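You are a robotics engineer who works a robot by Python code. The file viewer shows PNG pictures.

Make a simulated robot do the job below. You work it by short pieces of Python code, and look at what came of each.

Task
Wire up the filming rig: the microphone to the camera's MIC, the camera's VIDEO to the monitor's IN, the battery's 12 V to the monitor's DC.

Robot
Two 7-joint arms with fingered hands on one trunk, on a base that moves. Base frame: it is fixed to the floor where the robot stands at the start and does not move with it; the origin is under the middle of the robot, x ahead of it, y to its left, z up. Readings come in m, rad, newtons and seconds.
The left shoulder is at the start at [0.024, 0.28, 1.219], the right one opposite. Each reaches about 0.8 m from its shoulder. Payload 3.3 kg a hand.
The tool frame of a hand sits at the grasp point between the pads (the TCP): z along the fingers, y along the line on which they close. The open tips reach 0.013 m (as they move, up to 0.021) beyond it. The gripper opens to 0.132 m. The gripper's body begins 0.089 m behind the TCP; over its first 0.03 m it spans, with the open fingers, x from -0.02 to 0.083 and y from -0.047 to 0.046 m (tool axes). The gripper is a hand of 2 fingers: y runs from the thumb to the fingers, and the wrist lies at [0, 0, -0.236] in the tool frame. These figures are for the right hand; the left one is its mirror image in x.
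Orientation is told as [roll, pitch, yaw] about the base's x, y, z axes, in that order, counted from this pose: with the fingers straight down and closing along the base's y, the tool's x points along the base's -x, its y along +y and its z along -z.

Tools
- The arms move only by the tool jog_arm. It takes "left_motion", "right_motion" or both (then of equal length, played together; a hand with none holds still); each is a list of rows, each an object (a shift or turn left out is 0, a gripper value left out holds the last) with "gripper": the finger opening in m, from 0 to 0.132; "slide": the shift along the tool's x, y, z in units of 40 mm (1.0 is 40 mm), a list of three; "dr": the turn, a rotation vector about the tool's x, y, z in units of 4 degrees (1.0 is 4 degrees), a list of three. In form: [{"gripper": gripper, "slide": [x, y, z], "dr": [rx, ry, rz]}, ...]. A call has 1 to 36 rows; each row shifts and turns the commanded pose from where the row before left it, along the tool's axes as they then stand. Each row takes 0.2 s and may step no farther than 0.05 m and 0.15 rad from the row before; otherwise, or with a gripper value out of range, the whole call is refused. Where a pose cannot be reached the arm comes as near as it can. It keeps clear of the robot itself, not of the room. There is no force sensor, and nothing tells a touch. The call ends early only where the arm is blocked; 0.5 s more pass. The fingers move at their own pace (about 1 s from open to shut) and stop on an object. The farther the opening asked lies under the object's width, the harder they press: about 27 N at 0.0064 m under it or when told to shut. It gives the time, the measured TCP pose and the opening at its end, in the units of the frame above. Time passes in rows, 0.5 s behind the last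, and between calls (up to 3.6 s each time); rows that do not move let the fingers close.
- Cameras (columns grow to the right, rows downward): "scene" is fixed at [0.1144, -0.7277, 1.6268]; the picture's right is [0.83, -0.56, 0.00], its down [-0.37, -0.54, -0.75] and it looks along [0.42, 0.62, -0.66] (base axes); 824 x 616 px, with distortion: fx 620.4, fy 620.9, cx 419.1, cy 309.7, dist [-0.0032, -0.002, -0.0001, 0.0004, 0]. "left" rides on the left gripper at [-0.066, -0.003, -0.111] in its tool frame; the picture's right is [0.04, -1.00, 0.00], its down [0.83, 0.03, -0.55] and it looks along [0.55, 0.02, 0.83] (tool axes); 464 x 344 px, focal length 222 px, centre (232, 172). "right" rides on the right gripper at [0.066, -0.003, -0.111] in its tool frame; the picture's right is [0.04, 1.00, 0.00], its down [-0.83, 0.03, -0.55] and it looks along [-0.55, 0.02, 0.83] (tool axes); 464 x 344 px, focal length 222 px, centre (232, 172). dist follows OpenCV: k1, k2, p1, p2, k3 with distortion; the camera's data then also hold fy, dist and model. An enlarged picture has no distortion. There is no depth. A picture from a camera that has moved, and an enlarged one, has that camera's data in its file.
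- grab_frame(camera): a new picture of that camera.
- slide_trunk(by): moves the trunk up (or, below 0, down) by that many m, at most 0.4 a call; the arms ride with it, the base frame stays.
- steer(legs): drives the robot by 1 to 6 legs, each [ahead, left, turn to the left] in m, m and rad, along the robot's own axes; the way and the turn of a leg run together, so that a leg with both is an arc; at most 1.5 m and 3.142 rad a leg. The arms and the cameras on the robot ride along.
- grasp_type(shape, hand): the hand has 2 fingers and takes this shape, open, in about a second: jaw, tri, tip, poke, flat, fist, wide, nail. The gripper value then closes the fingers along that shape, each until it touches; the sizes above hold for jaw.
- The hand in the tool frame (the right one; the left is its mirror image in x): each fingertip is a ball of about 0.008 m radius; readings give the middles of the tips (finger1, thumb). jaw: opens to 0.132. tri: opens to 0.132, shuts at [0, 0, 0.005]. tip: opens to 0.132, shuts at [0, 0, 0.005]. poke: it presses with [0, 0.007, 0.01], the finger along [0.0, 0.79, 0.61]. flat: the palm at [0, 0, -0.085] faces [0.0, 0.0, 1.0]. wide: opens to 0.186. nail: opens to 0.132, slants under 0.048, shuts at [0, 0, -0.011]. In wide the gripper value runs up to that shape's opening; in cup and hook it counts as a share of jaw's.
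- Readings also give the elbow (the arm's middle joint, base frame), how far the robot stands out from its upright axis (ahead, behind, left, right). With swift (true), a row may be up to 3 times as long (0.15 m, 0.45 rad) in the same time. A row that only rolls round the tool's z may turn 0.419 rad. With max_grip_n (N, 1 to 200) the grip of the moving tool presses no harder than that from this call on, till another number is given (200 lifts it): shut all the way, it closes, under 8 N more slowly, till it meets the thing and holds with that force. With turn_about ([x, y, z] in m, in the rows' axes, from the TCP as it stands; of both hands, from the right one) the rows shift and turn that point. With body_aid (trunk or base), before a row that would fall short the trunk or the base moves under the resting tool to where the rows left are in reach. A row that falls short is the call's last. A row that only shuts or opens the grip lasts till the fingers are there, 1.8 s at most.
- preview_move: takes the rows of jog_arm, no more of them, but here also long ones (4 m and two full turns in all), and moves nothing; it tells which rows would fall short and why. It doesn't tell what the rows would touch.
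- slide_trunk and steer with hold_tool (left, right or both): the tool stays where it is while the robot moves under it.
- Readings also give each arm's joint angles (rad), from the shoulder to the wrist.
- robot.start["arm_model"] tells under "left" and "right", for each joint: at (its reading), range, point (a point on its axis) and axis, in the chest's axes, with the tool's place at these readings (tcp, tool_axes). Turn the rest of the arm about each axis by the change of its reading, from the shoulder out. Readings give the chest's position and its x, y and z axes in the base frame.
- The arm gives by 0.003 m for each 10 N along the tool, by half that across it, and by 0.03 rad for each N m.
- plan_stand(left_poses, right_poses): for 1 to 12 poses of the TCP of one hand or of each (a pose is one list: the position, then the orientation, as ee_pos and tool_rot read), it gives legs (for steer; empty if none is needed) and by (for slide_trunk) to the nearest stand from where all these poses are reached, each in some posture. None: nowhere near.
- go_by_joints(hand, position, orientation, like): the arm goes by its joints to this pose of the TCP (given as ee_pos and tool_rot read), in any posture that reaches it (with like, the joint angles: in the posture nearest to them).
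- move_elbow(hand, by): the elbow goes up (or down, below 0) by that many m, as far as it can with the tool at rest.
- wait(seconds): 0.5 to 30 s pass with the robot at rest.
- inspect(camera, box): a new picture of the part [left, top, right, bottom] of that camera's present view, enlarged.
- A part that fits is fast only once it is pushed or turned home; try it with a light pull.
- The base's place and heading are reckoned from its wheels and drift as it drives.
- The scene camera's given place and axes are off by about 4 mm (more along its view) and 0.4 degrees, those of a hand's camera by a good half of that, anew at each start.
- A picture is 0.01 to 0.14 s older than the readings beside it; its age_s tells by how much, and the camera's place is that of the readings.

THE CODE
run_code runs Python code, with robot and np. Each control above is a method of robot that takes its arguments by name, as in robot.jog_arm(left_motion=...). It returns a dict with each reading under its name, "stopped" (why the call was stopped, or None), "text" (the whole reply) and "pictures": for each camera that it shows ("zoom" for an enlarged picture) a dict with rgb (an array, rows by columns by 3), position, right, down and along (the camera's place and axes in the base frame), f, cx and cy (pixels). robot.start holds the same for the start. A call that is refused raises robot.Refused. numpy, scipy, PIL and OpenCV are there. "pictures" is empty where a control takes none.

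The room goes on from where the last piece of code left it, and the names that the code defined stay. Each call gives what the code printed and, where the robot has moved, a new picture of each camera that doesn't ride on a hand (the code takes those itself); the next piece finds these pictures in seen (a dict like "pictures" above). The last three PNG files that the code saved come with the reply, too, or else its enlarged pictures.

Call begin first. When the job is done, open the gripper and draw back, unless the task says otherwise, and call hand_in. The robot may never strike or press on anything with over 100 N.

Request:
begin()

```text
The code runs in /workdir/runs/start0.
clock: 0.0
left_ee_pos: [0.3951, 0.1078, 1.2102]
left_tool_rot: [0.0, 0.002, 0.0]
left_gripper_width: 0.1319
left_shape: jaw
left_fingertips: [[-0.0002, 0.0748, 0.005], [0.0006, -0.0748, 0.0053]]
left_joint angles: [2.623, -0.185, -2.365, 1.119, -1.326, 1.312, -2.128]
left_elbow: [0.1875, 0.2072, 1.4515]
right_ee_pos: [0.2489, -0.1374, 1.2411]
right_tool_rot: [0.001, 0.002, -0.002]
right_gripper_width: 0.132
right_shape: jaw
right_fingertips: [[-0.0002, 0.0743, 0.0054], [0.0001, -0.0738, 0.0049]]
right_joint angles: [2.808, 0.243, -1.778, 1.778, -1.461, 1.171, 1.473]
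right_elbow: [0.1292, -0.3216, 1.4877]
trunk travel left (down, up): [-0.5, 0.261]
robot x, y, heading: [0.0003, -0.002, -0.002]
stands out: [0.486, 0.28, 0.34, 0.378]
chest position: [0.0072, -0.0004, 1.2175]
chest axes: [[0.9997, 0.0, -0.0226], [0.0, 1.0, 0.0005], [0.0226, -0.0005, 0.9997]]
at 0 s; pictures: scene
```

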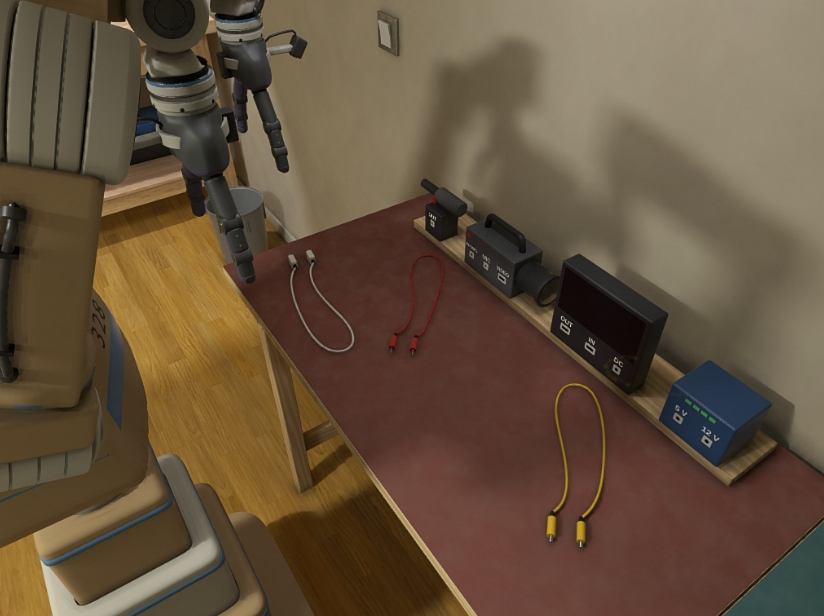

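```python
import json
print(robot.start.keys())
print(json.dumps(robot.start["arm_model"], default=str)[:3000])
p=robot.start['pictures']['scene']
print({k:v for k,v in p.items() if k!='rgb'})
r1=robot.inspect(camera='scene', box=[410,170,570,310])
r2=robot.inspect(camera='scene', box=[540,290,780,470])
r3=robot.inspect(camera='scene', box=[270,235,450,370])
print(r3['text'])
```

```text
dict_keys(['stopped', 'text', 'clock', 'left_ee_pos', 'left_tool_rot', 'left_gripper_width', 'left_shape', 'left_fingertips', 'left_joint angles', 'left_elbow', 'right_ee_pos', 'right_tool_rot', 'right_gripper_width', 'right_shape', 'right_fingertips', 'right_joint angles', 'right_elbow', 'trunk travel left (down, up)', 'robot x, y, heading', 'stands out', 'chest position', 'chest axes', 'pictures', 'arm_model'])
{"left": {"at": [2.6241, -0.18553, -2.36422, 1.11945, -1.32662, 1.31284, -2.12668], "range": [[-1.15192, 2.96706], [-0.40143, 2.56563], [-2.56563, 2.56563], [0.03491, 2.51327], [-1.46608, 1.46608], [-2.00713, 2.00713], [-3.00197, 3.00197]], "point": [[0.0165, 0.2148, 0.0008], [0.0165, 0.2808, 0.0008], [0.0587, 0.2648, 0.0755], [0.1731, 0.2077, 0.2368], [0.3195, 0.0728, 0.2557], [0.3781, 0.1089, 0.2391], [0.3795, 0.1089, 0.1841]], "axis": [[0.0, -1.0, 0.0005], [-0.8705, 0.0003, 0.4923], [-0.4838, 0.184, -0.8556], [0.6753, 0.7004, -0.2312], [-0.1926, -0.1352, -0.9719], [-0.5276, 0.8494, -0.0136], [-0.0248, 0.0006, 0.9997]], "slides": [false, false, false, false, false, false, false], "tcp": [0.384, 0.1087, 0.0028], "tool_axes": [[-0.9997, -0.0001, -0.0248], [-0.0001, 1.0, -0.0006], [0.0248, -0.0006, -0.9997]]}, "right": {"at": [2.80771, 0.24208, -1.77814, 1.77762, -1.46049, 1.17146, 1.47288], "range": [[-1.15192, 2.96706], [-0.40143, 2.56563], [-2.56563, 2.56563], [0.03491, 2.51327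], [-1.46608, 1.46608], [-2.00713, 2.00713], [-3.00197, 3.00197]], "point": [[0.0165, -0.2136, 0.001], [0.0165, -0.2796, 0.001], [0.044, -0.3005, 0.0813], [0.116, -0.3224, 0.2728], [0.166, -0.1296, 0.2917], [0.2315, -0.1361, 0.2658], [0.2329, -0.136, 0.2108]], "axis": [[0.0, -1.0, 0.0005], [0.9457, -0.0002, -0.325], [0.3155, -0.2392, 0.9183], [-0.9094, 0.2001, 0.3646], [0.3645, -0.039, 0.9304], [0.0991, 0.9951, 0.0028], [0.0243, 0.0004, -0.9997]], "slides": [false, false, false, false, false, false, false], "tcp": [0.2373, -0.136, 0.0295], "tool_axes": [[-0.9997, 0.0013, -0.0243], [0.0013, 1.0, 0.0005], [0.0243, 0.0004, -0.9997]]}}
{'position': array([ 0.1144, -0.7277,  1.6268]), 'right': array([ 0.826 , -0.5636,  0.    ]), 'down': array([-0.3715, -0.5445, -0.752 ]), 'along': array([ 0.4238,  0.6211, -0.6592]), 'f': 620.4, 'cx': 419.1, 'cy': 309.7, 'fy': 620.9, 'dist': array([-0.0032, -0.002 , -0.0001,  0.0004,  0.    ]), 'model': 'radial', 'age_s': 0.1}
4.54 times; it has an f, cx and cy of its own
at 0 s; pictures: 002_zoom.png, 003_zoom.png, 004_zoom.png
```

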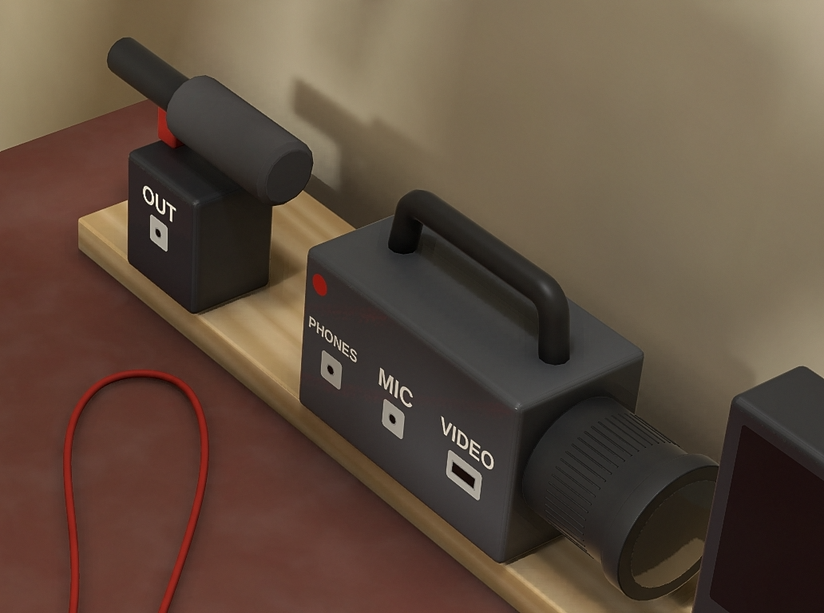

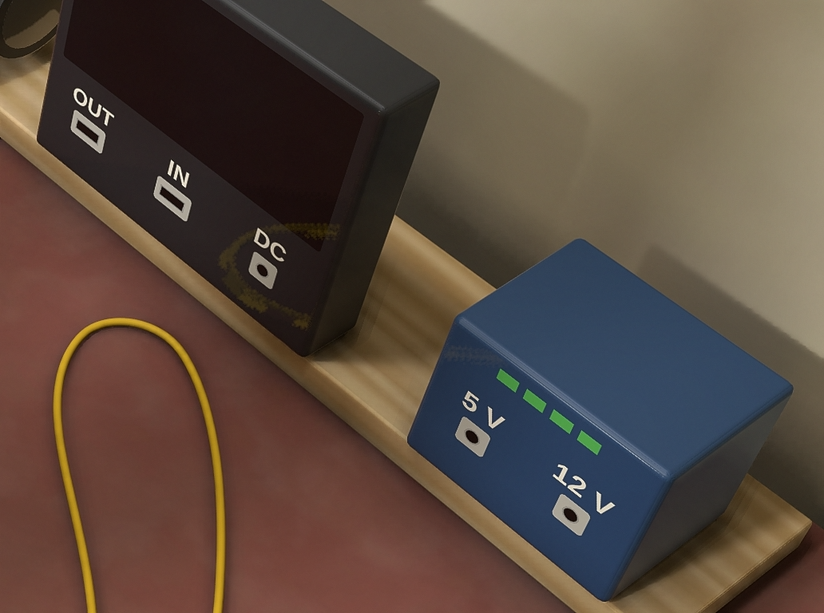

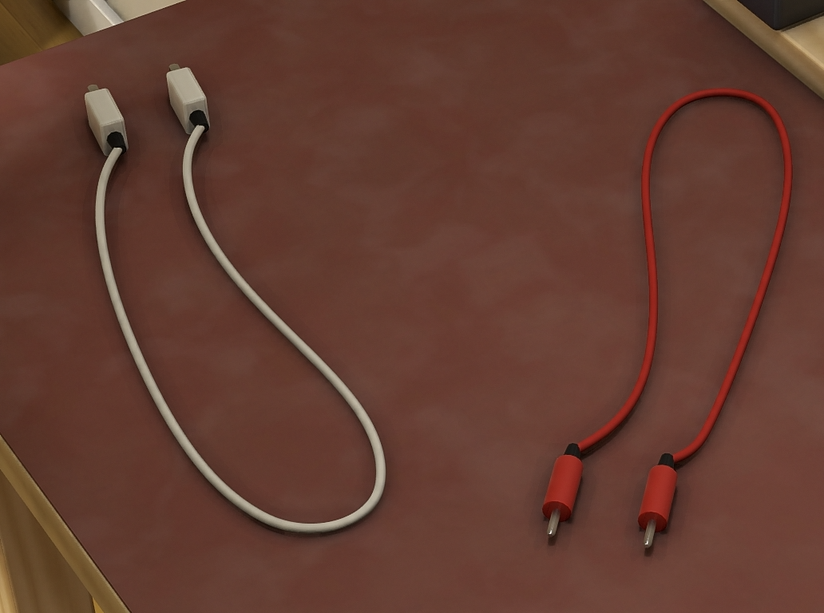

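```python
from PIL import Image
import cv2
def save(p,name):
    Image.fromarray(np.asarray(p['rgb']).astype(np.uint8)).save(name)
r=robot.inspect(camera='scene', box=[510,480,620,562]); save(r['pictures']['zoom'],'a.png')
r=robot.grab_frame(camera='left'); print(r['text']); print({k:v for k,v in r['pictures']['left'].items() if k!='rgb'}); save(r['pictures']['left'],'b.png')
r=robot.grab_frame(camera='right'); print({k:v for k,v in r['pictures']['right'].items() if k!='rgb'}); save(r['pictures']['right'],'c.png')
```

```text
taken
{'position': array([0.4617, 0.1042, 1.3207]), 'right': array([-0.0405, -0.9992, -0.0022]), 'down': array([-0.8331,  0.0326,  0.5521]), 'along': array([-0.5517,  0.0243, -0.8338]), 'f': 222.3, 'cx': 232.0, 'cy': 172.0, 'age_s': 0.049}
{'position': array([ 0.1828, -0.1404,  1.3511]), 'right': array([-3.880e-02,  9.992e-01,  9.000e-04]), 'down': array([0.8328, 0.0318, 0.5526]), 'along': array([ 0.5522,  0.0222, -0.8334]), 'f': 222.3, 'cx': 232.0, 'cy': 172.0, 'age_s': 0.041}
at 0 s; pictures: a.png, b.png, c.png
```

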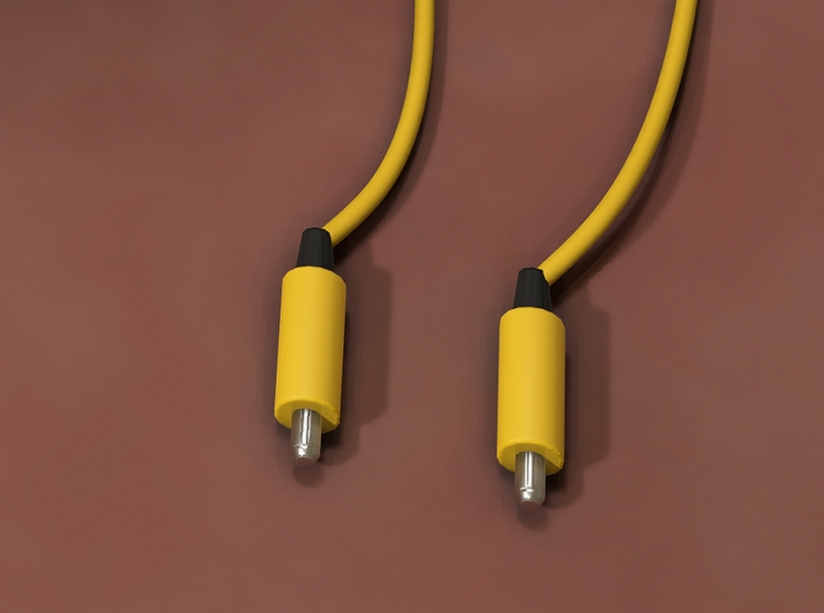

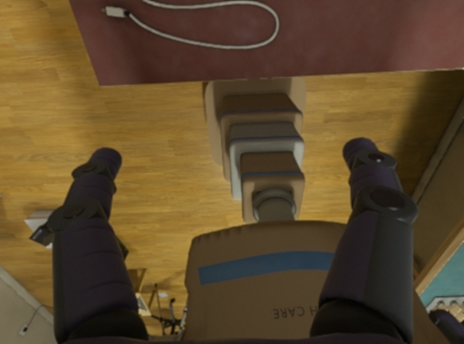

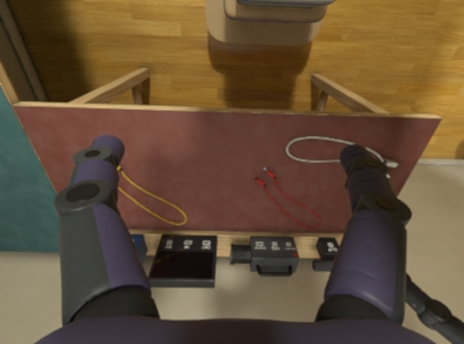

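```python
from scipy.spatial.transform import Rotation as Rot
np.set_printoptions(precision=4, suppress=True)
R0=np.diag([-1.,1,-1])
def rpy2R(r): return Rot.from_euler('xyz',r).as_matrix()@R0
def R2rpy(R): return Rot.from_matrix(R@R0).as_euler('xyz')
def ray(p,u,v):
    x=(u-p['cx'])/p['f']; y=(v-p['cy'])/p.get('fy',p['f'])
    if 'dist' in p and p['dist'] is not None:
        pt=cv2.undistortPoints(np.array([[[x,y]]],float),np.eye(3),np.array(p['dist'],float))[0,0]; x,y=pt
    d=np.array(p['right'])*x+np.array(p['down'])*y+np.array(p['along'])
    return np.array(p['position']),d/np.linalg.norm(d)
def proj(p,X):
    d=np.array(X)-p['position']; z=d@p['along']
    return np.array([p['cx']+p['f']*(d@p['right'])/z, p['cy']+p.get('fy',p['f'])*(d@p['down'])/z])
def tri(obs):
    A=np.zeros((3,3));b=np.zeros(3);rs=[]
    for p,u,v in obs:
        o,d=ray(p,u,v); M=np.eye(3)-np.outer(d,d); A+=M;b+=M@o;rs.append((o,M))
    X=np.linalg.solve(A,b)
    return X,[float(np.linalg.norm(M@(X-o))) for o,M in rs]
def onz(p,u,v,z):
    o,d=ray(p,u,v); return o+d*(z-o[2])/d[2]
def onx(p,u,v,x):
    o,d=ray(p,u,v); return o+d*(x-o[0])/d[0]
def zoom(cam,box,name=None):
    r=robot.inspect(camera=cam,box=[float(b) for b in box]); p=r['pictures']['zoom']
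    if name: save(p,name)
    return p
S1=r1['pictures']['zoom'];S2=r2['pictures']['zoom'];S3=r3['pictures']['zoom']
print({k:v for k,v in S1.items() if k!='rgb'})
Z1=zoom('right',[225,215,345,295],'a.png');Z2=zoom('right',[115,205,235,295],'b.png');Z3=zoom('right',[240,120,410,240],'c.png')
print({k:v for k,v in Z1.items() if k!='rgb'},Z1['rgb'].shape)
```

```text
{'position': array([ 0.1144, -0.7277,  1.6268]), 'right': array([ 0.826 , -0.5636,  0.    ]), 'down': array([-0.3715, -0.5445, -0.752 ]), 'along': array([ 0.4238,  0.6211, -0.6592]), 'f': 2719.3, 'cx': 101.2, 'cy': 611.7, 'age_s': 0.1}
{'position': array([ 0.1828, -0.1404,  1.3511]), 'right': array([-0.0388,  0.9992,  0.0009]), 'down': array([0.8328, 0.0318, 0.5526]), 'along': array([ 0.5522,  0.0222, -0.8334]), 'f': 859.7, 'cx': 27.1, 'cy': -148.9, 'age_s': 0.041} (344, 464, 3)
at 0 s; pictures: a.png, b.png, c.png
```

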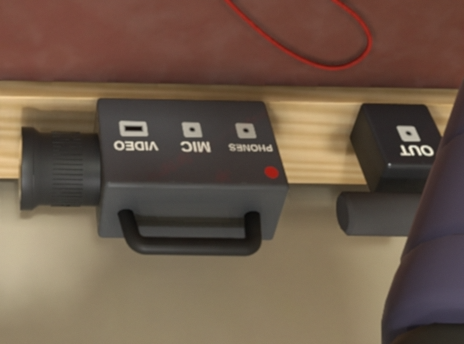

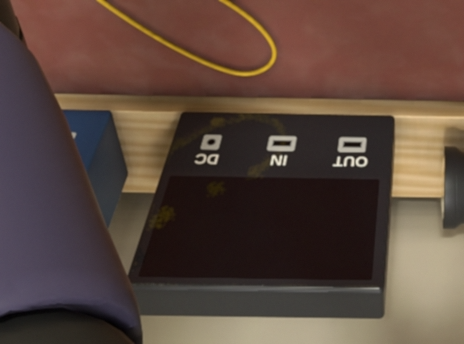

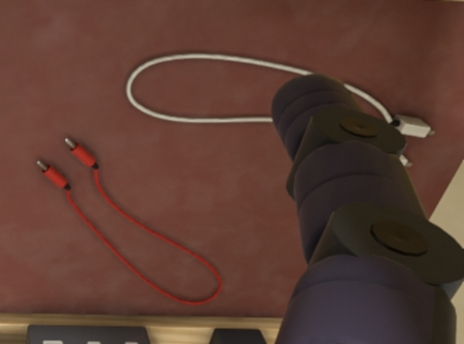

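```python
pts={'micOUT':[(S1,158,233),(Z1,407,133)],'PHONES':[(S1,330,370),(Z1,245,130)],'MIC':[(S1,392,419),(Z1,191.5,129.5)],'VIDEO':[(S1,463,474),(Z1,133,128.5)],
'mOUT':[(S2,87,132),(Z2,352,144)],'IN':[(S2,172,199),(Z2,282,143)],'DC':[(S2,263,270),(Z2,211,142)],
'redtipA':[(S3,552,536),(Z3,67,140)],'redtipB':[(S3,648,546),(Z3,39,161)],'redbackA':[(S3,574,447),(Z3,97,168)],'redbackB':[(S3,668,457),(Z3,68,188)],
'whiteLoop':[(S3,330,528),(Z3,128,88)]}
for k,v in pts.items(): print(k,*tri(v))
SC=robot.start['pictures']['scene']
```

```text
micOUT [0.7948 0.2187 0.8593] [0.0014716523613725841, 0.0014716523613726073]
PHONES [0.7925 0.0742 0.8619] [0.0012170130935768434, 0.0012170130935767144]
MIC [0.7921 0.027  0.8629] [0.000983168172620798, 0.000983168172620867]
VIDEO [ 0.7917 -0.0241  0.8638] [0.001128757773482528, 0.0011287577734826167]
mOUT [ 0.7902 -0.2014  0.8653] [0.0005901358978128755, 0.000590135897812913]
IN [ 0.7907 -0.2622  0.8655] [0.0003611617597048956, 0.00036116175970501394]
DC [ 0.7903 -0.3231  0.8666] [0.0003851978187047686, 0.00038519781870478804]
redtipA [ 0.5244 -0.0329  0.8135] [0.0015032277218800759, 0.0015032277218800314]
redtipB [ 0.5529 -0.0596  0.8133] [0.0019509643740676407, 0.00195096437406759]
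redbackA [0.5581 0.0036 0.8158] [0.0020705648589605485, 0.0020705648589605286]
redbackB [ 0.5863 -0.0244  0.8165] [0.0024855945381909734, 0.002485594538191135]
whiteLoop [0.4531 0.0174 0.8206] [0.002052555706388282, 0.0020525557063882064]
at 0 s; pictures: none, as the robot has not moved
```

```python
zt=0.815
def path(p,uv,z=0.812):
    P=np.array([onz(p,u,v,z) for u,v in uv]); return P, np.linalg.norm(np.diff(P,axis=0),axis=1).sum()
W,l=path(S3,[(118,150),(103,185),(100,225),(110,285),(135,355),(165,415),(205,472),(255,512),(310,528),(355,517),(380,480),(372,430),(335,378),(280,325),(225,265),(195,210),(188,165),(199,128)]);print('white',l,W[[0,8,-1]])
Rr,l=path(S3,[(578,447),(610,428),(640,390),(653,320),(652,250),(646,185),(658,125),(690,98),(730,93),(770,108),(788,160),(780,235),(755,315),(725,395),(700,445),(672,459)]);print('red',l,Rr[[0,8,-1]])
Y,l=path(SC,[(554,512),(564,500),(567,480),(561,445),(556,415),(560,392),(575,384),(592,391),(602,415),(604,450),(601,485),(594,505),(583,517)]);print('yellow',l,Y[[0,6,-1]])
for n,p,uv in [('wA tip',S3,(93,87)),('wB tip',S3,(174,67)),('wA back',S3,(118,147)),('wB back',S3,(199,122)),('yA tip',SC,(551,541)),('yB tip',SC,(581,547)),('yA back',SC,(552,512)),('yB back',SC,(581,517))]:
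    print(n,onz(p,*uv,0.817))
print('12V',onx(S2,570,514,0.79),'5V',onx(S2,472,437,0.79))
print('table corners',onz(SC,226,268,0.808),onz(SC,470,610,0.808),onz(SC,420,197,0.808))
print('mon top',onx(S2,380,110,0.79),'bottom',onx(S2,305,355,0.79),'batt top',onx(S2,668,478,0.79), 'cam top',onx(S1,518,410,0.792),onx(S1,500,562,0.792))
```

```text
white 0.6075803325677611 [[0.4944 0.3031 0.812 ]
 [0.4478 0.0287 0.812 ]
 [0.5341 0.297  0.812 ]]
red 0.5612529958535852 [[ 0.5639  0.0076  0.812 ]
 [ 0.7605  0.1767  0.812 ]
 [ 0.5924 -0.0207  0.812 ]]
yellow 0.5630621363138641 [[ 0.549  -0.4384  0.812 ]
 [ 0.7527 -0.2771  0.812 ]
 [ 0.578  -0.4679  0.812 ]]
wA tip [0.5041 0.3493 0.817 ]
wB tip [0.544  0.3421 0.817 ]
wA back [0.4931 0.2989 0.817 ]
wB back [0.5337 0.295  0.817 ]
yA tip [ 0.5117 -0.4706  0.817 ]
yB tip [ 0.5398 -0.5004  0.817 ]
yA back [ 0.5439 -0.4386  0.817 ]
yB back [ 0.5728 -0.4679  0.817 ]
12V [ 0.79   -0.5005  0.8673] 5V [ 0.79   -0.4484  0.8669]
table corners [0.372  0.3932 0.808 ] [ 0.3638 -0.4786  0.808 ] [0.8858 0.3988 0.808 ]
mon top [ 0.79   -0.3552  0.9979] bottom [ 0.79   -0.3586  0.8378] batt top [ 0.79   -0.5284  0.9224] cam top [ 0.792  -0.0535  0.9193] [ 0.792  -0.0542  0.8341]
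at 0 s; pictures: none, as the robot has not moved
```

```python
ST=dict(robot.start)
def upd(r):
    global ST
    ST={**ST,**{k:v for k,v in r.items() if k not in('pictures',)}}
    if r.get('stopped'): print('STOPPED:',r['stopped'])
    return r
def pose(h): return np.array(ST[h+'_ee_pos'],float), rpy2R(ST[h+'_tool_rot'])
def rows_between(p0,Ra,p1,Rb,step=0.03,rstep=0.1,n=None):
    rv=Rot.from_matrix(Ra.T@Rb).as_rotvec()
    if n is None: n=max(1,int(np.ceil(max(np.linalg.norm(p1-p0)/step,np.linalg.norm(rv)/rstep))))
    rows=[];R=Ra.copy()
    for i in range(n):
        rows.append({'slide':[float(x) for x in R.T@(p1-p0)/n/0.04],'dr':[float(x) for x in rv/n/np.radians(4)]})
        R=R@Rot.from_rotvec(rv/n).as_matrix()
    return rows
def jog(h,rows,**kw):
    for i in range(0,len(rows),36):
        r=upd(robot.jog_arm(**{h+'_motion':rows[i:i+36]},**kw))
        if r.get('stopped'): break
    return r
def grip(h,w,**kw):
    r=jog(h,[{'gripper':w}],**kw); print(h,'width',ST[h+'_gripper_width'],ST[h+'_fingertips']); return r
def show(h):
    print(h,np.array(ST[h+'_ee_pos']),np.degrees(ST[h+'_tool_rot']).round(1),'w',ST[h+'_gripper_width'],'q',ST[h+'_joint angles'])
r=upd(robot.jog_arm(left_motion=[{'gripper':0.016}],right_motion=[{'gripper':0.016}]))
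print(r['text'])
zoom('scene',[130,40,330,300],'a.png')
save(robot.grab_frame(camera='right')['pictures']['right'],'b.png')
```

```text
clock: 3.5
left_ee_pos: [0.3919, 0.1085, 1.2116]
left_tool_rot: [0.0, 0.004, 0.0]
left_gripper_width: 0.016
left_shape: jaw
left_fingertips: [[0.0001, 0.016, 0.0048], [0.0, -0.017, 0.0047]]
left_joint angles: [2.627, -0.182, -2.358, 1.127, -1.33, 1.309, -2.126]
left_elbow: [0.1843, 0.2088, 1.4522]
right_ee_pos: [0.2485, -0.1363, 1.2412]
right_tool_rot: [0.001, 0.002, -0.002]
right_gripper_width: 0.0175
right_shape: jaw
right_fingertips: [[-0.0009, 0.0163, 0.0043], [-0.0005, -0.0172, 0.0034]]
right_joint angles: [2.81, 0.239, -1.777, 1.775, -1.463, 1.176, 1.473]
right_elbow: [0.1301, -0.3233, 1.4896]
left joints allow a turn about the tool's z of: [1.396, -5.236]
right joints allow a turn about the tool's z of: [1.396, -4.538]
trunk travel left (down, up): [-0.5, 0.261]
robot x, y, heading: [0.0003, -0.002, -0.002]
stands out: [0.485, 0.28, 0.34, 0.378]
chest position: [0.007, -0.0003, 1.2175]
chest axes: [[0.9997, 0.0, -0.0225], [0.0, 1.0, 0.0004], [0.0225, -0.0004, 0.9997]]
at 4 s; pictures: scene, a.png, b.png
```

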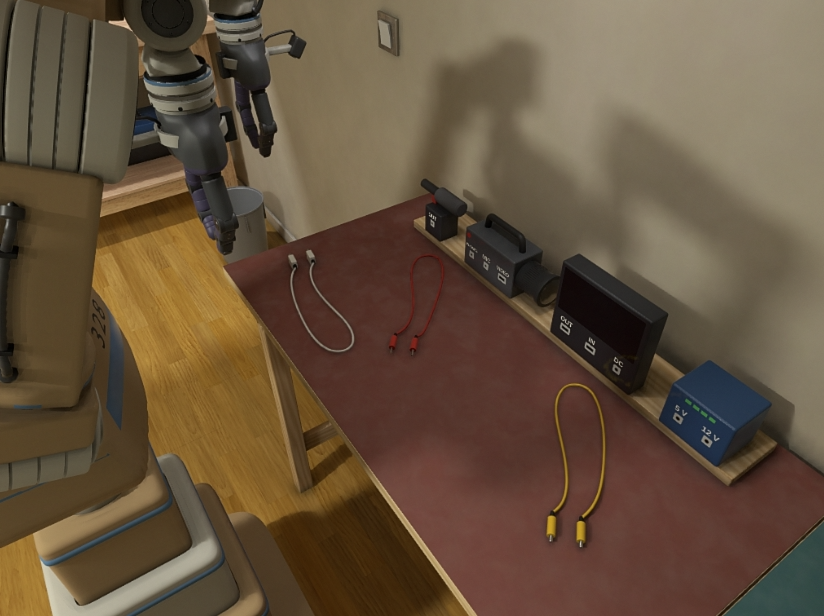

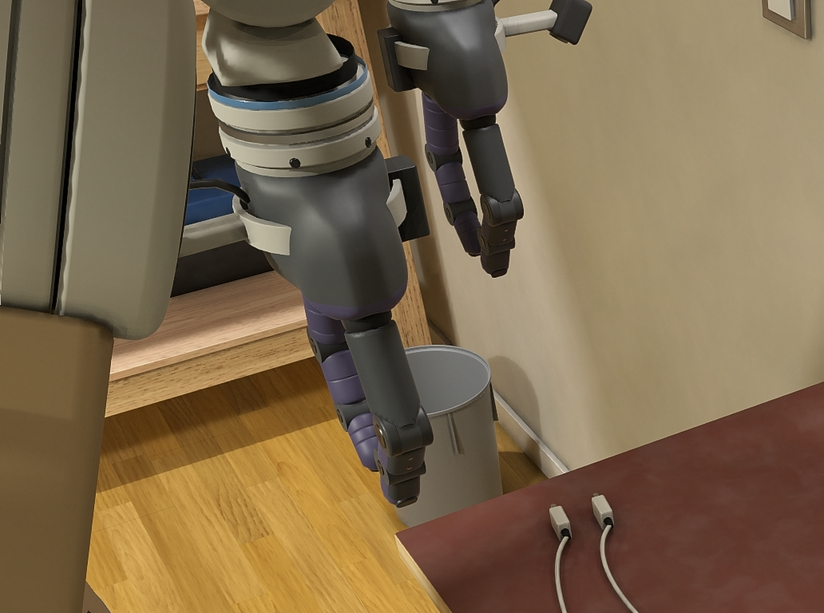

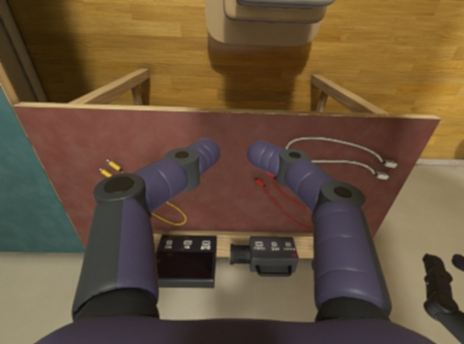

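```python
ims=[]
def rot180(a): return np.ascontiguousarray(np.asarray(a)[::-1,::-1])
for sh in ['jaw','tip','nail','tri']:
    if sh!='jaw':
        upd(robot.grasp_type(shape=sh,hand='right')); 
    grip('right',0.016)
    ims.append(np.asarray(zoom('right',[132,100,332,250])['rgb']))
Image.fromarray(np.vstack([np.hstack(ims[:2]),np.hstack(ims[2:])])).save('a.png')
upd(robot.grasp_type(shape='jaw',hand='right'));
```

```text
right width 0.0175 [[-0.0009, 0.0163, 0.0043], [-0.0005, -0.0172, 0.0034]]
right width 0.0163 [[-0.0002, 0.0151, 0.0047], [-0.0003, -0.0173, 0.0044]]
right width 0.0165 [[0.0008, 0.0154, -0.0106], [0.0001, -0.0173, -0.0114]]
right width 0.0151 [[-0.0003, 0.0113, 0.0041], [-0.0006, -0.0161, 0.005]]
at 16 s; pictures: scene, a.png
```

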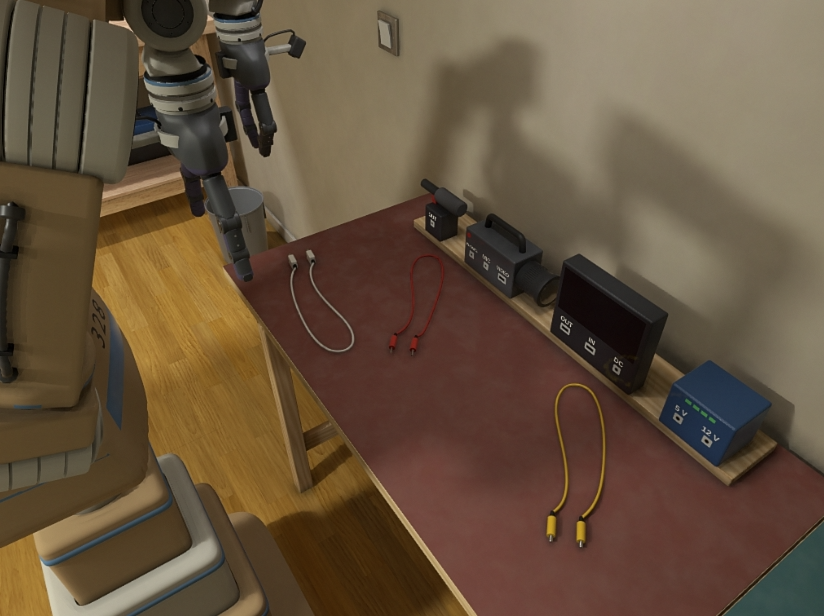

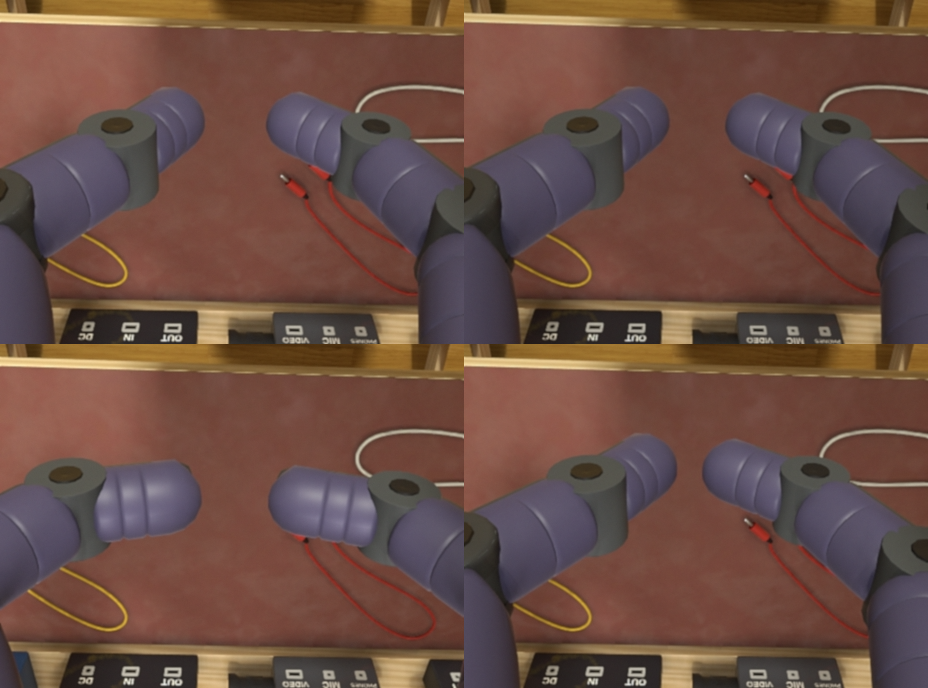

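```python
pr=robot.grab_frame(camera='right')['pictures']['right']
print('feet',onz(pr,145,70,0),onz(pr,315,77,0),'base front',onz(pr,260,43,0.05),onz(pr,260,43,0.25), onz(pr,210,40,0.2),onz(pr,318,43,0.2))
print('scene foot',onz(SC,303,490,0))
print('table', onz(pr,15,104,0.808),onz(pr,440,119,0.808))
AM=robot.start['arm_model']
def fk(h,q,full=False):
    m=AM[h]; R=np.eye(3); t=np.zeros(3); pts=[]
    for i in range(7):
        a=np.array(m['axis'][i]);a=a/np.linalg.norm(a); c=np.array(m['point'][i])
        pts.append(R@c+t)
        Ri=Rot.from_rotvec(a*(q[i]-m['at'][i])).as_matrix()
        t=t+R@(c-Ri@c); R=R@Ri
    p=R@np.array(m['tcp'])+t; Rt=R@np.array(m['tool_axes']).T
    return (p,Rt,pts) if full else (p,Rt)
def chest(): return np.array(ST['chest position']),np.array(ST['chest axes']).T
for h in ['left','right']:
    p,R=fk(h,ST[h+'_joint angles']); c,C=chest(); print(C@p+c,R2rpy(C@R),ST[h+'_ee_pos'],ST[h+'_tool_rot'])
def toolR(yaw,tilt,flip=False):
    # yaw: heading of the pin (deg); tilt: fingers lean toward the pin
    R=Rot.from_euler('z',yaw,degrees=True).as_matrix()@Rot.from_euler('y',-tilt,degrees=True).as_matrix()@R0
    return R@np.diag([-1.,-1,1]) if flip else R
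def P6(p,R): return [float(x) for x in list(p)+list(R2rpy(R))]
print(toolR(0,25))
for h,fl in [('right',False),('left',True),('left',False)]:
  for tl in [0,25]:
    poses=[P6([0.57,-0.042,0.82],toolR(-133,tl,fl)),P6([0.765,0.219,0.862],toolR(0,tl,fl)),P6([0.765,0.027,0.862],toolR(0,tl,fl))]
    r=robot.plan_stand(**{h+'_poses':poses}); print(h,fl,tl,r['text'])
```

```text
feet [ 0.4067 -0.6156  0.    ] [0.4078 0.3432 0.    ] base front [0.2499 0.007  0.05  ] [ 0.2392 -0.0157  0.25  ] [ 0.2386 -0.2341  0.2   ] [0.2321 0.2504 0.2   ]
scene foot [0.4131 0.3259 0.    ]
table [ 0.3597 -0.661   0.808 ] [0.3588 0.3953 0.808 ]
[0.3896 0.1093 1.2121] [ 0.0003 -0.0012  0.0017] [0.3919, 0.1089, 1.2117] [0.002, 0.004, 0.0]
[ 0.2438 -0.1357  1.2423] [ 0.0003 -0.0002 -0.0006] [0.2487, -0.1364, 1.2411] [0.001, 0.002, -0.002]
[[-0.9063  0.      0.4226]
 [ 0.      1.      0.    ]
 [-0.4226  0.     -0.9063]]
right False 0 legs: [[0.15, 0.15, 0.0], [0.0, 0.0, 1.047]]
by: 0.0
right False 25 legs: [[0.15, 0.15, 0.0], [0.0, 0.0, 0.524]]
by: -0.1
left True 0 legs: [[0.225, 0.0, 0.0], [0.0, 0.0, -0.524]]
by: 0.0
left True 25 legs: [[0.225, -0.15, 0.0]]
by: 0.0
left False 0 legs: [[0.225, -0.15, 0.0], [0.0, 0.0, -0.262]]
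by: -0.1
left False 25 legs: [[0.225, -0.15, 0.0]]
by: 0.0
at 16 s; pictures: scene
```

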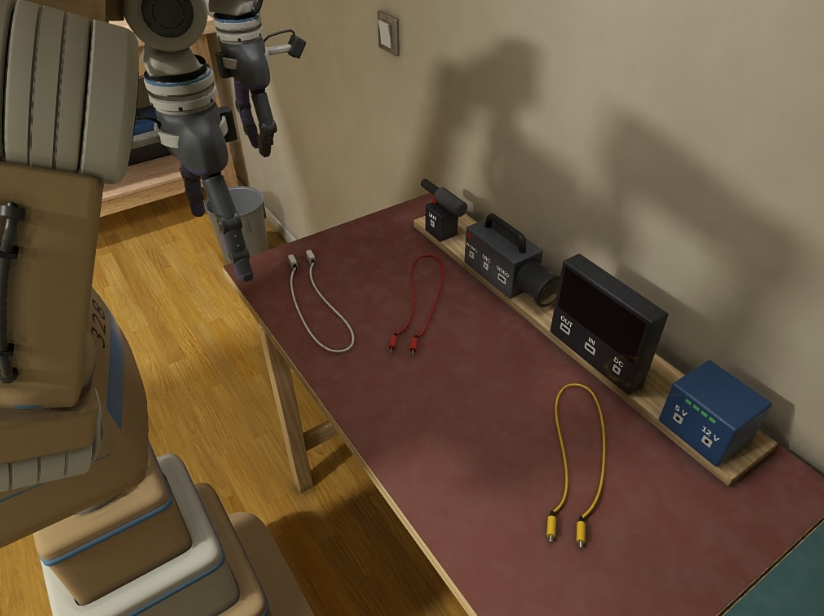

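```python
L1=zoom('left',[150,60,370,300],'a.png')
S4=zoom('scene',[0,330,380,616],'b.png')
print(L1['rgb'].shape,S4['rgb'].shape)
```

```text
(344, 464, 3) (613, 824, 3)
at 16 s; pictures: a.png, b.png
```

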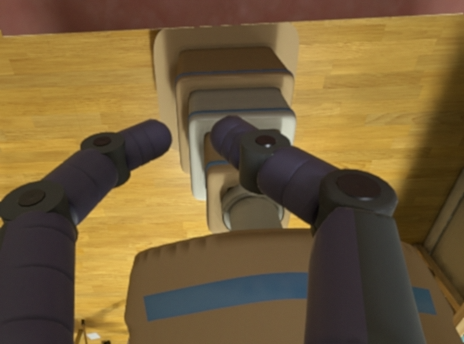

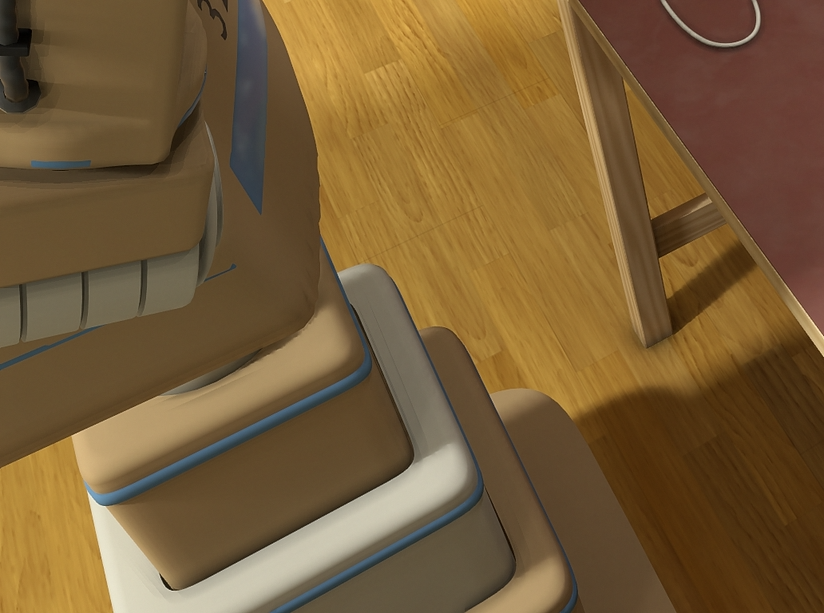

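```python
print('white right',tri([(S4,480,495),(L1,293,112)]))
print('white left',tri([(S4,385,272),(L1,191,114)]))
print('lower brown right',tri([(S4,577,597),(L1,291,73)]))
print('top brown left', tri([(S4,322,238),(L1,207,166)]))
from scipy.optimize import least_squares
def ik(h,p,R,q0,cpos,w0=0.02):
    lo,hi=np.array(AM[h]['range']).T
    pl=np.array(p)-cpos; 
    C=np.array(robot.start['chest axes']).T
    pl=C.T@pl; Rl=C.T@R
    def f(q):
        a,b=fk(h,q); return np.r_[(a-pl)*10,Rot.from_matrix(b.T@Rl).as_rotvec()*2,(q-q0)*w0]
    s=least_squares(f,np.clip(q0,lo+.06,hi-.06),bounds=(lo+.05,hi-.05))
    e=f(s.x); return s.x,np.linalg.norm(e[:3])/10,np.linalg.norm(e[3:6])/2
rng=np.random.default_rng(0)
def iks(h,p,R,cpos,n=30):
    lo,hi=np.array(AM[h]['range']).T; out=[]
    for i in range(n):
        q,e,a=ik(h,p,R,rng.uniform(lo,hi),cpos,w0=0.001)
        if e<0.002 and a<0.01:
            _,_,pts=fk(h,q,True); out.append((min((q-lo).min(),(hi-q).min()),q,pts[3]+cpos))
    out.sort(key=lambda t:-t[0]); return out
cp=np.array([0.18,-0.1,1.2175])
for h,fl in [('left',True),('left',False)]:
    for p,R in [([0.57,-0.042,0.82],toolR(-133,20,fl)),([0.765,0.219,0.862],toolR(0,20,fl))]:
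        o=iks(h,p,R,cp); print(h,fl,len(o))
        for m,q,e in o[:4]: print('  ',round(m,2),q.round(2),e.round(2))
```

```text
white right (array([ 0.1251, -0.1234,  0.6201]), [0.0015428624739594395, 0.001542862473959413])
white left (array([0.1315, 0.1213, 0.6256]), [0.0007994039767108183, 0.0007994039767108531])
lower brown right (array([ 0.1628, -0.1572,  0.4503]), [0.0017533746039009093, 0.0017533746039009252])
top brown left (array([0.0875, 0.0817, 0.7602]), [0.015433414383636514, 0.015433414383636598])
left True 9
   0.4 [ 1.56 -0.   -2.11  1.06 -0.93  0.55 -1.14] [0.49 0.16 1.2 ]
   0.25 [ 1.65 -0.03 -2.32  1.14 -0.67  0.64 -0.95] [0.49 0.15 1.22]
   0.23 [ 1.65 -0.03 -2.33  1.15 -0.65  0.64 -0.93] [0.49 0.15 1.22]
   0.1 [ 1.36 -0.01 -1.61  0.8  -1.37  0.21 -1.51] [0.48 0.15 1.16]
left True 19
   0.48 [ 1.62  0.4  -2.09  0.92 -0.88  0.12  0.65] [0.48 0.27 1.22]
   0.47 [ 0.8   0.07  0.11  1.08 -0.28 -1.52 -1.42] [0.43 0.2  1.04]
   0.45 [ 0.8   0.05  0.09  1.1  -0.08 -1.53 -1.6 ] [0.42 0.2  1.04]
   0.41 [ 1.49  0.42 -1.71  0.82 -1.06 -0.09  0.4 ] [0.47 0.27 1.19]
left False 9
   0.37 [ 1.6  -0.01 -2.19  1.09 -0.83  0.59  2.08] [0.49 0.15 1.21]
   0.29 [ 1.63 -0.02 -2.27  1.12 -0.73  0.62  2.15] [0.49 0.15 1.22]
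   0.1 [ 1.37 -0.01 -1.62  0.81 -1.36  0.22  1.63] [0.48 0.15 1.16]
   0.05 [ 1.34 -0.02 -1.53  0.76 -1.42  0.14  1.58] [0.48 0.15 1.15]
left False 20
   0.55 [ 0.87  0.14  0.09  0.97 -0.76 -1.45  2.17] [0.43 0.23 1.05]
   0.52 [ 0.84  0.12  0.11  1.01 -0.63 -1.48  2.05] [0.43 0.22 1.05]
   0.44 [ 0.8   0.04  0.09  1.1  -0.05 -1.53  1.52] [0.42 0.2  1.04]
   0.41 [ 0.81  0.01  0.06  1.08  0.27 -1.52  1.24] [0.43 0.19 1.04]
at 16 s; pictures: none, as the robot has not moved
```

```python
r=upd(robot.steer(legs=[[0.0,-0.08,0.0],[0.17,0,0]])); print(r['text'])
```

```text
clock: 19.0
left_ee_pos: [0.5654, 0.0269, 1.21]
left_tool_rot: [0.001, 0.004, -0.001]
left_gripper_width: 0.0161
left_shape: jaw
left_fingertips: [[0.0001, 0.016, 0.0048], [0.0, -0.017, 0.0047]]
left_joint angles: [2.627, -0.182, -2.36, 1.127, -1.33, 1.311, -2.126]
left_elbow: [0.3566, 0.128, 1.4494]
right_ee_pos: [0.4204, -0.2169, 1.2413]
right_tool_rot: [0.001, 0.003, -0.002]
right_gripper_width: 0.1314
right_shape: jaw
right_fingertips: [[-0.0002, 0.0736, 0.0053], [0.0003, -0.075, 0.0045]]
right_joint angles: [2.81, 0.239, -1.778, 1.773, -1.463, 1.176, 1.471]
right_elbow: [0.3006, -0.4031, 1.4888]
trunk travel left (down, up): [-0.5, 0.261]
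robot x, y, heading: [0.173, -0.0851, -0.002]
stands out: [0.486, 0.288, 0.34, 0.378]
chest position: [0.1794, -0.0811, 1.2184]
chest axes: [[0.9997, 0.0001, -0.0231], [-0.0001, 1.0, 0.0005], [0.0231, -0.0005, 0.9997]]
at 19 s; pictures: scene
```

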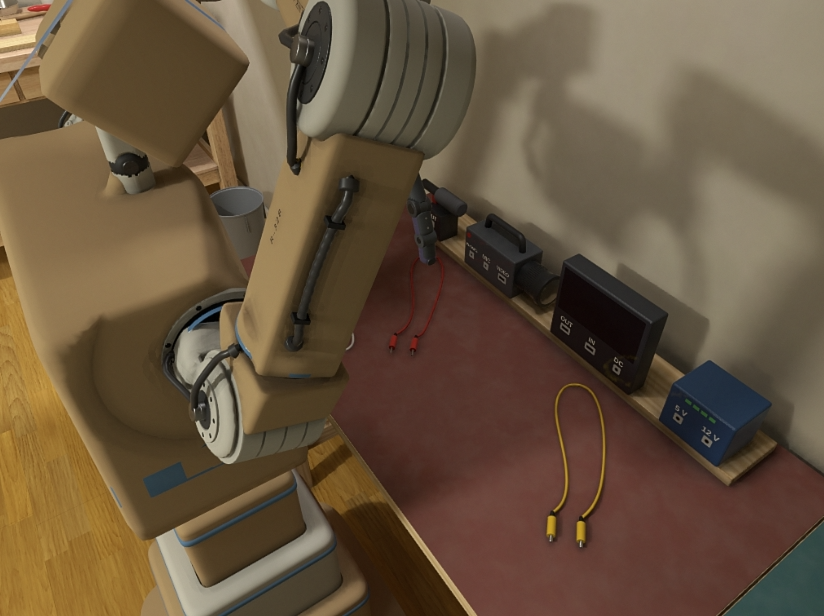

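```python
cp=chest()[0]
for p,R in [([0.62,-0.25,1.02],toolR(50,55)),([0.60,-0.2,0.88],toolR(55,50)),([0.60,-0.2,0.90],toolR(55,70))]:
    o=iks('right',p,R,cp); print(len(o))
    for m,q,e in o[:8]: print('  ',round(m,2),q.round(2),e.round(2))
```

```text
20
   0.35 [ 0.96  1.   -0.81  2.16 -0.94 -0.24 -0.02] [ 0.35 -0.6   1.14]
   0.35 [ 1.02  1.03 -0.9   2.16 -0.89 -0.23 -0.01] [ 0.35 -0.6   1.15]
   0.34 [ 1.46  1.11 -1.51  2.18 -0.59 -0.2   0.04] [ 0.35 -0.61  1.2 ]
   0.34 [ 1.47  1.11 -1.52  2.18 -0.59 -0.2   0.04] [ 0.35 -0.61  1.21]
   0.33 [ 1.93  1.05 -2.15  2.18 -0.3  -0.18  0.1 ] [ 0.36 -0.6   1.26]
   0.31 [ 0.79  0.88 -0.51  2.15 -1.15 -0.28 -0.06] [ 0.35 -0.58  1.1 ]
   0.27 [ 2.03  1.01 -2.29  2.18 -0.21 -0.18  0.12] [ 0.36 -0.6   1.28]
   0.24 [-0.91  2.27  0.5   2.19  0.03 -0.17  0.17] [ 0.37 -0.57  1.32]
16
   0.55 [ 0.82  0.85 -1.15  1.97 -0.62 -0.36 -0.38] [ 0.36 -0.56  1.08]
   0.54 [ 0.97  0.88 -1.37  1.97 -0.5  -0.34 -0.33] [ 0.37 -0.57  1.11]
   0.54 [ 1.08  0.89 -1.52  1.98 -0.42 -0.33 -0.3 ] [ 0.38 -0.57  1.12]
   0.52 [ 1.43  0.83 -2.04  1.98 -0.14 -0.3  -0.17] [ 0.41 -0.56  1.18]
   0.51 [ 0.51  0.67 -0.63  1.94 -0.95 -0.45 -0.52] [ 0.33 -0.53  1.02]
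   0.41 [ 0.44  0.6  -0.49  1.93 -1.06 -0.48 -0.57] [ 0.33 -0.51  1.01]
   0.06 [ 0.33  0.31 -0.11  1.88 -1.41 -0.63 -0.7 ] [ 0.31 -0.45  0.97]
   0.05 [ 1.72  0.66 -2.52  1.98  0.18 -0.31 -0.03] [ 0.44 -0.53  1.23]
7
   0.62 [ 0.12  0.5  -0.21  1.89 -0.85 -0.19 -0.98] [ 0.25 -0.5   0.97]
   0.61 [ 0.17  0.64 -0.4   1.91 -0.67 -0.14 -0.91] [ 0.26 -0.53  0.99]
   0.6 [ 0.18  0.67 -0.44  1.91 -0.62 -0.13 -0.89] [ 0.26 -0.53  0.99]
   0.59 [ 0.42  0.88 -0.91  1.93 -0.27 -0.08 -0.74] [ 0.29 -0.57  1.04]
   0.58 [ 0.55  0.93 -1.12  1.93 -0.14 -0.07 -0.69] [ 0.31 -0.58  1.06]
   0.58 [ 0.73  0.96 -1.38  1.93  0.   -0.07 -0.63] [ 0.33 -0.58  1.08]
   0.2 [ 1.37  0.84 -2.36  1.91  0.56 -0.12 -0.4 ] [ 0.4  -0.56  1.16]
at 19 s; pictures: none, as the robot has not moved
```

```python
def gj(h,p,R,like=None):
    kw={} if like is None else {'like':[float(x) for x in like]}
    r=upd(robot.go_by_joints(hand=h,position=[float(x) for x in p],orientation=[float(x) for x in R2rpy(R)],**kw)); show(h); return r
gj('right',[0.62,-0.27,1.02],toolR(50,55),[0.96,1.0,-0.81,2.16,-0.94,-0.24,-0.02])
def frame(cam,name=None):
    p=robot.grab_frame(camera=cam)['pictures'][cam]
    if name: save(p,name)
    return p
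frame('right','a.png');
```

```text
right [ 0.6192 -0.271   1.0183] [  0.6 -54.9  49.6] w 0.1314 q [0.922, 1.066, -0.768, 2.168, -0.93, -0.183, -0.044]
at 22 s; pictures: scene, a.png
```

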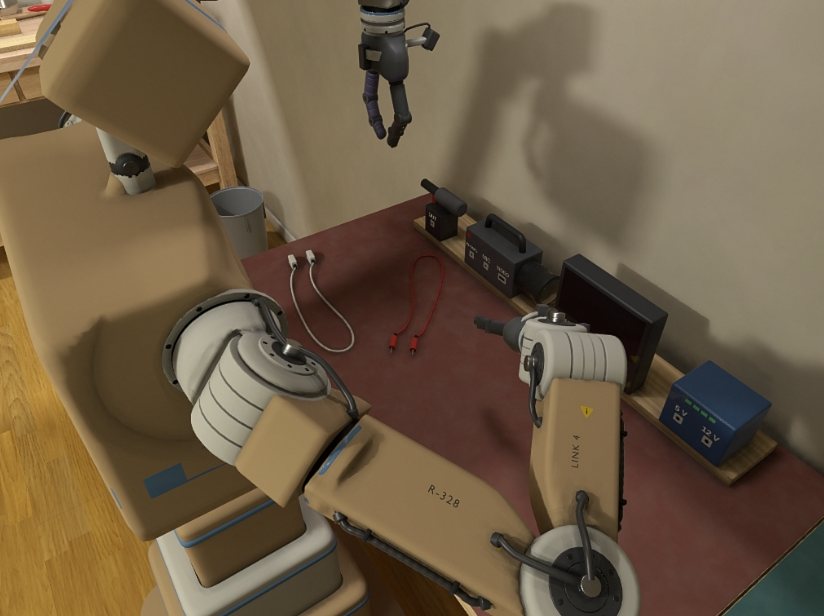

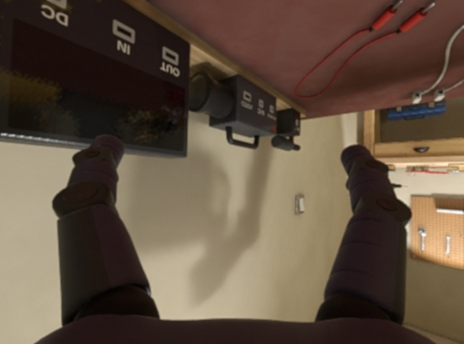

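```python
def up(p,s=2,flip=True):
    a=np.asarray(p['rgb']).astype(np.uint8); H,W=a.shape[:2]
    q={k:v for k,v in p.items()}
    if flip:
        a=rot180(a); q['right']=-np.array(p['right']); q['down']=-np.array(p['down']); q['cx']=W-p['cx']; q['cy']=H-p['cy']
    a=cv2.resize(a,None,fx=s,fy=s,interpolation=cv2.INTER_CUBIC)
    q['rgb']=a; q['f']=q['f']*s; q['cx']*=s; q['cy']*=s
    if 'fy' in q: q['fy']*=s
    return q
def look(cam,name=None):
    p=up(frame(cam)) if cam!='scene' else frame(cam)
    if name: save(p,name)
    return p
def zat(cam,X,mag=6,name=None):
    p=frame(cam); u,v=proj(p,X); H,W=p['rgb'].shape[:2]
    w,hh=W/mag,H/mag
    l=min(max(u-w/2,0),W-w); t=min(max(v-hh/2,0),H-hh)
    z=zoom(cam,[l,t,l+w,t+hh])
    if cam!='scene': z=up(z)
    if name: save(z,name)
    return z
def move(h,p,R=None,step=0.03,rstep=0.1,fix=0,quiet=False,**kw):
    p=np.array(p,float); p0,Ra=pose(h)
    if R is None: R=Ra
    r=jog(h,rows_between(p0,Ra,p,R,step,rstep),**kw)
    for i in range(fix):
        p0,Ra=pose(h)
        if r.get('stopped') or (np.linalg.norm(p0-p)<0.0004 and Rot.from_matrix(Ra.T@R).magnitude()<0.006): break
        r=jog(h,rows_between(p0,Ra,p,R,step,rstep),**kw)
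    if not quiet:
        show(h); p0,Ra=pose(h); print('  err mm',((p0-p)*1000).round(1),'deg',np.degrees(Rot.from_matrix(Ra@R.T).as_rotvec()).round(2))
    return r
def prev(h,way):
    p0,Ra=pose(h); rows=[]
    for p,R in way:
        rows+=rows_between(p0,Ra,np.array(p,float),R,0.08,0.3); p0,Ra=np.array(p,float),R
    r=robot.preview_move(**{h+'_motion':rows}); print(len(rows),r['text'])
Rg=toolR(-133,20,True)
prev('left',[([0.56,-0.03,0.92],Rg),([0.57,-0.042,0.82],Rg),([0.57,-0.042,0.9],Rg),([0.62,0.15,0.9],toolR(-60,20,True)),([0.7,0.219,0.88],toolR(0,20,True)),([0.775,0.219,0.86],toolR(0,20,True))])
```

```text
18 every row is in reach
left fingertips at the last pose, as now bent (base frame): [[0.777, 0.205, 0.855], [0.777, 0.236, 0.855]]
at 22 s; pictures: scene
```

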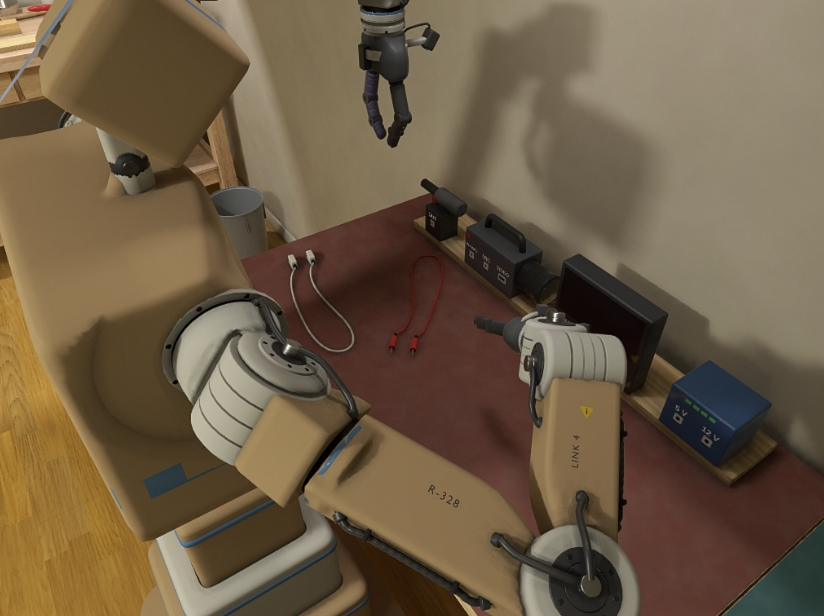

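```python
grip('left',0.05)
move('left',[0.57,-0.03,0.90],Rg)
A1=look('left','a.png')
```

```text
left width 0.0496 [[-0.0001, 0.0338, 0.0053], [-0.0003, -0.0334, 0.0055]]
left [ 0.5712 -0.0304  0.9005] [-0.1 19.9 47.1] w 0.0496 q [1.735, 0.061, -1.998, 1.23, -1.04, 0.579, -1.058]
  err mm [ 1.2 -0.4  0.5] deg [ 0.01 -0.16  0.14]
at 26 s; pictures: scene, a.png
```

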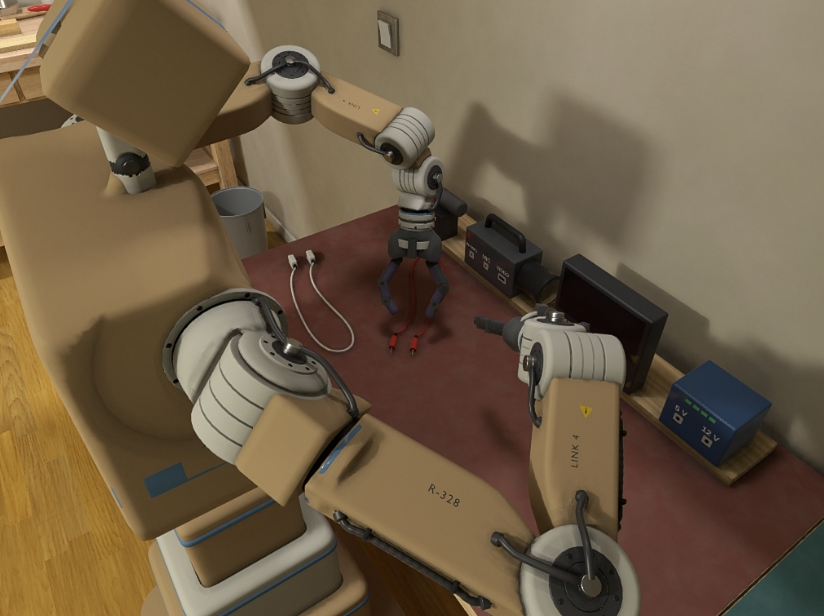

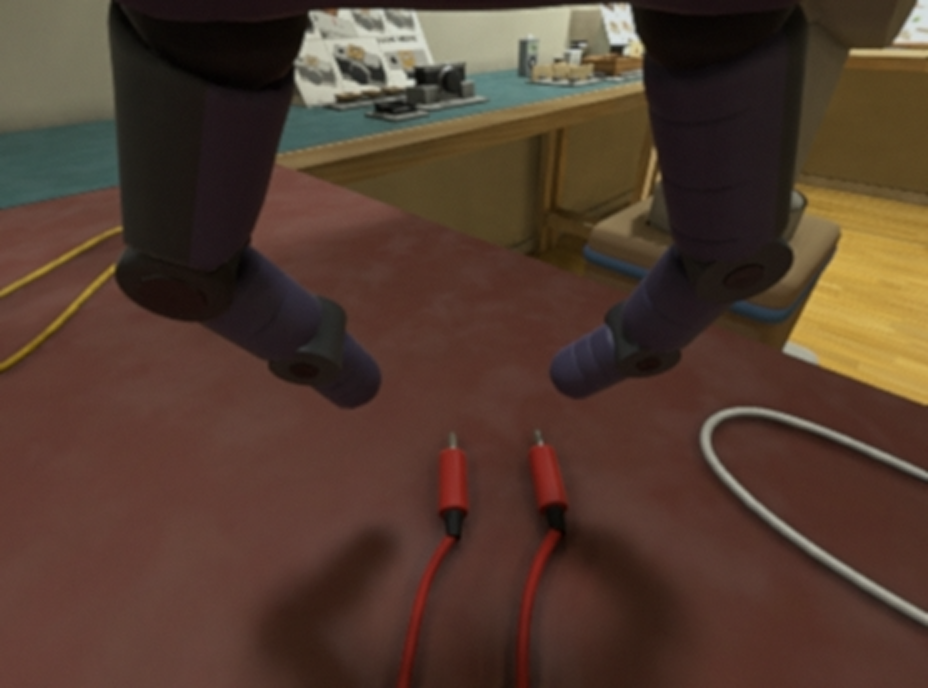

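```python
Xc=onz(A1,497,485,0.816); print(Xc)
A1z=zat('left',Xc,4.5,'a.png')
move('left',[0.555,0.0,0.87],toolR(-70,5,True))
A2z=zat('left',Xc,3,'b.png')
RZ=zat('right',Xc,5,'c.png')
```

```text
[ 0.5463 -0.0357  0.816 ]
left [0.5546 0.0007 0.8694] [  0.3   5.3 110. ] w 0.0496 q [1.635, 0.152, -1.815, 1.602, -1.239, 0.017, 0.23]
  err mm [-0.4  0.7 -0.6] deg [-0.35  0.18 -0.02]
at 29 s; pictures: scene, a.png, b.png, c.png
```

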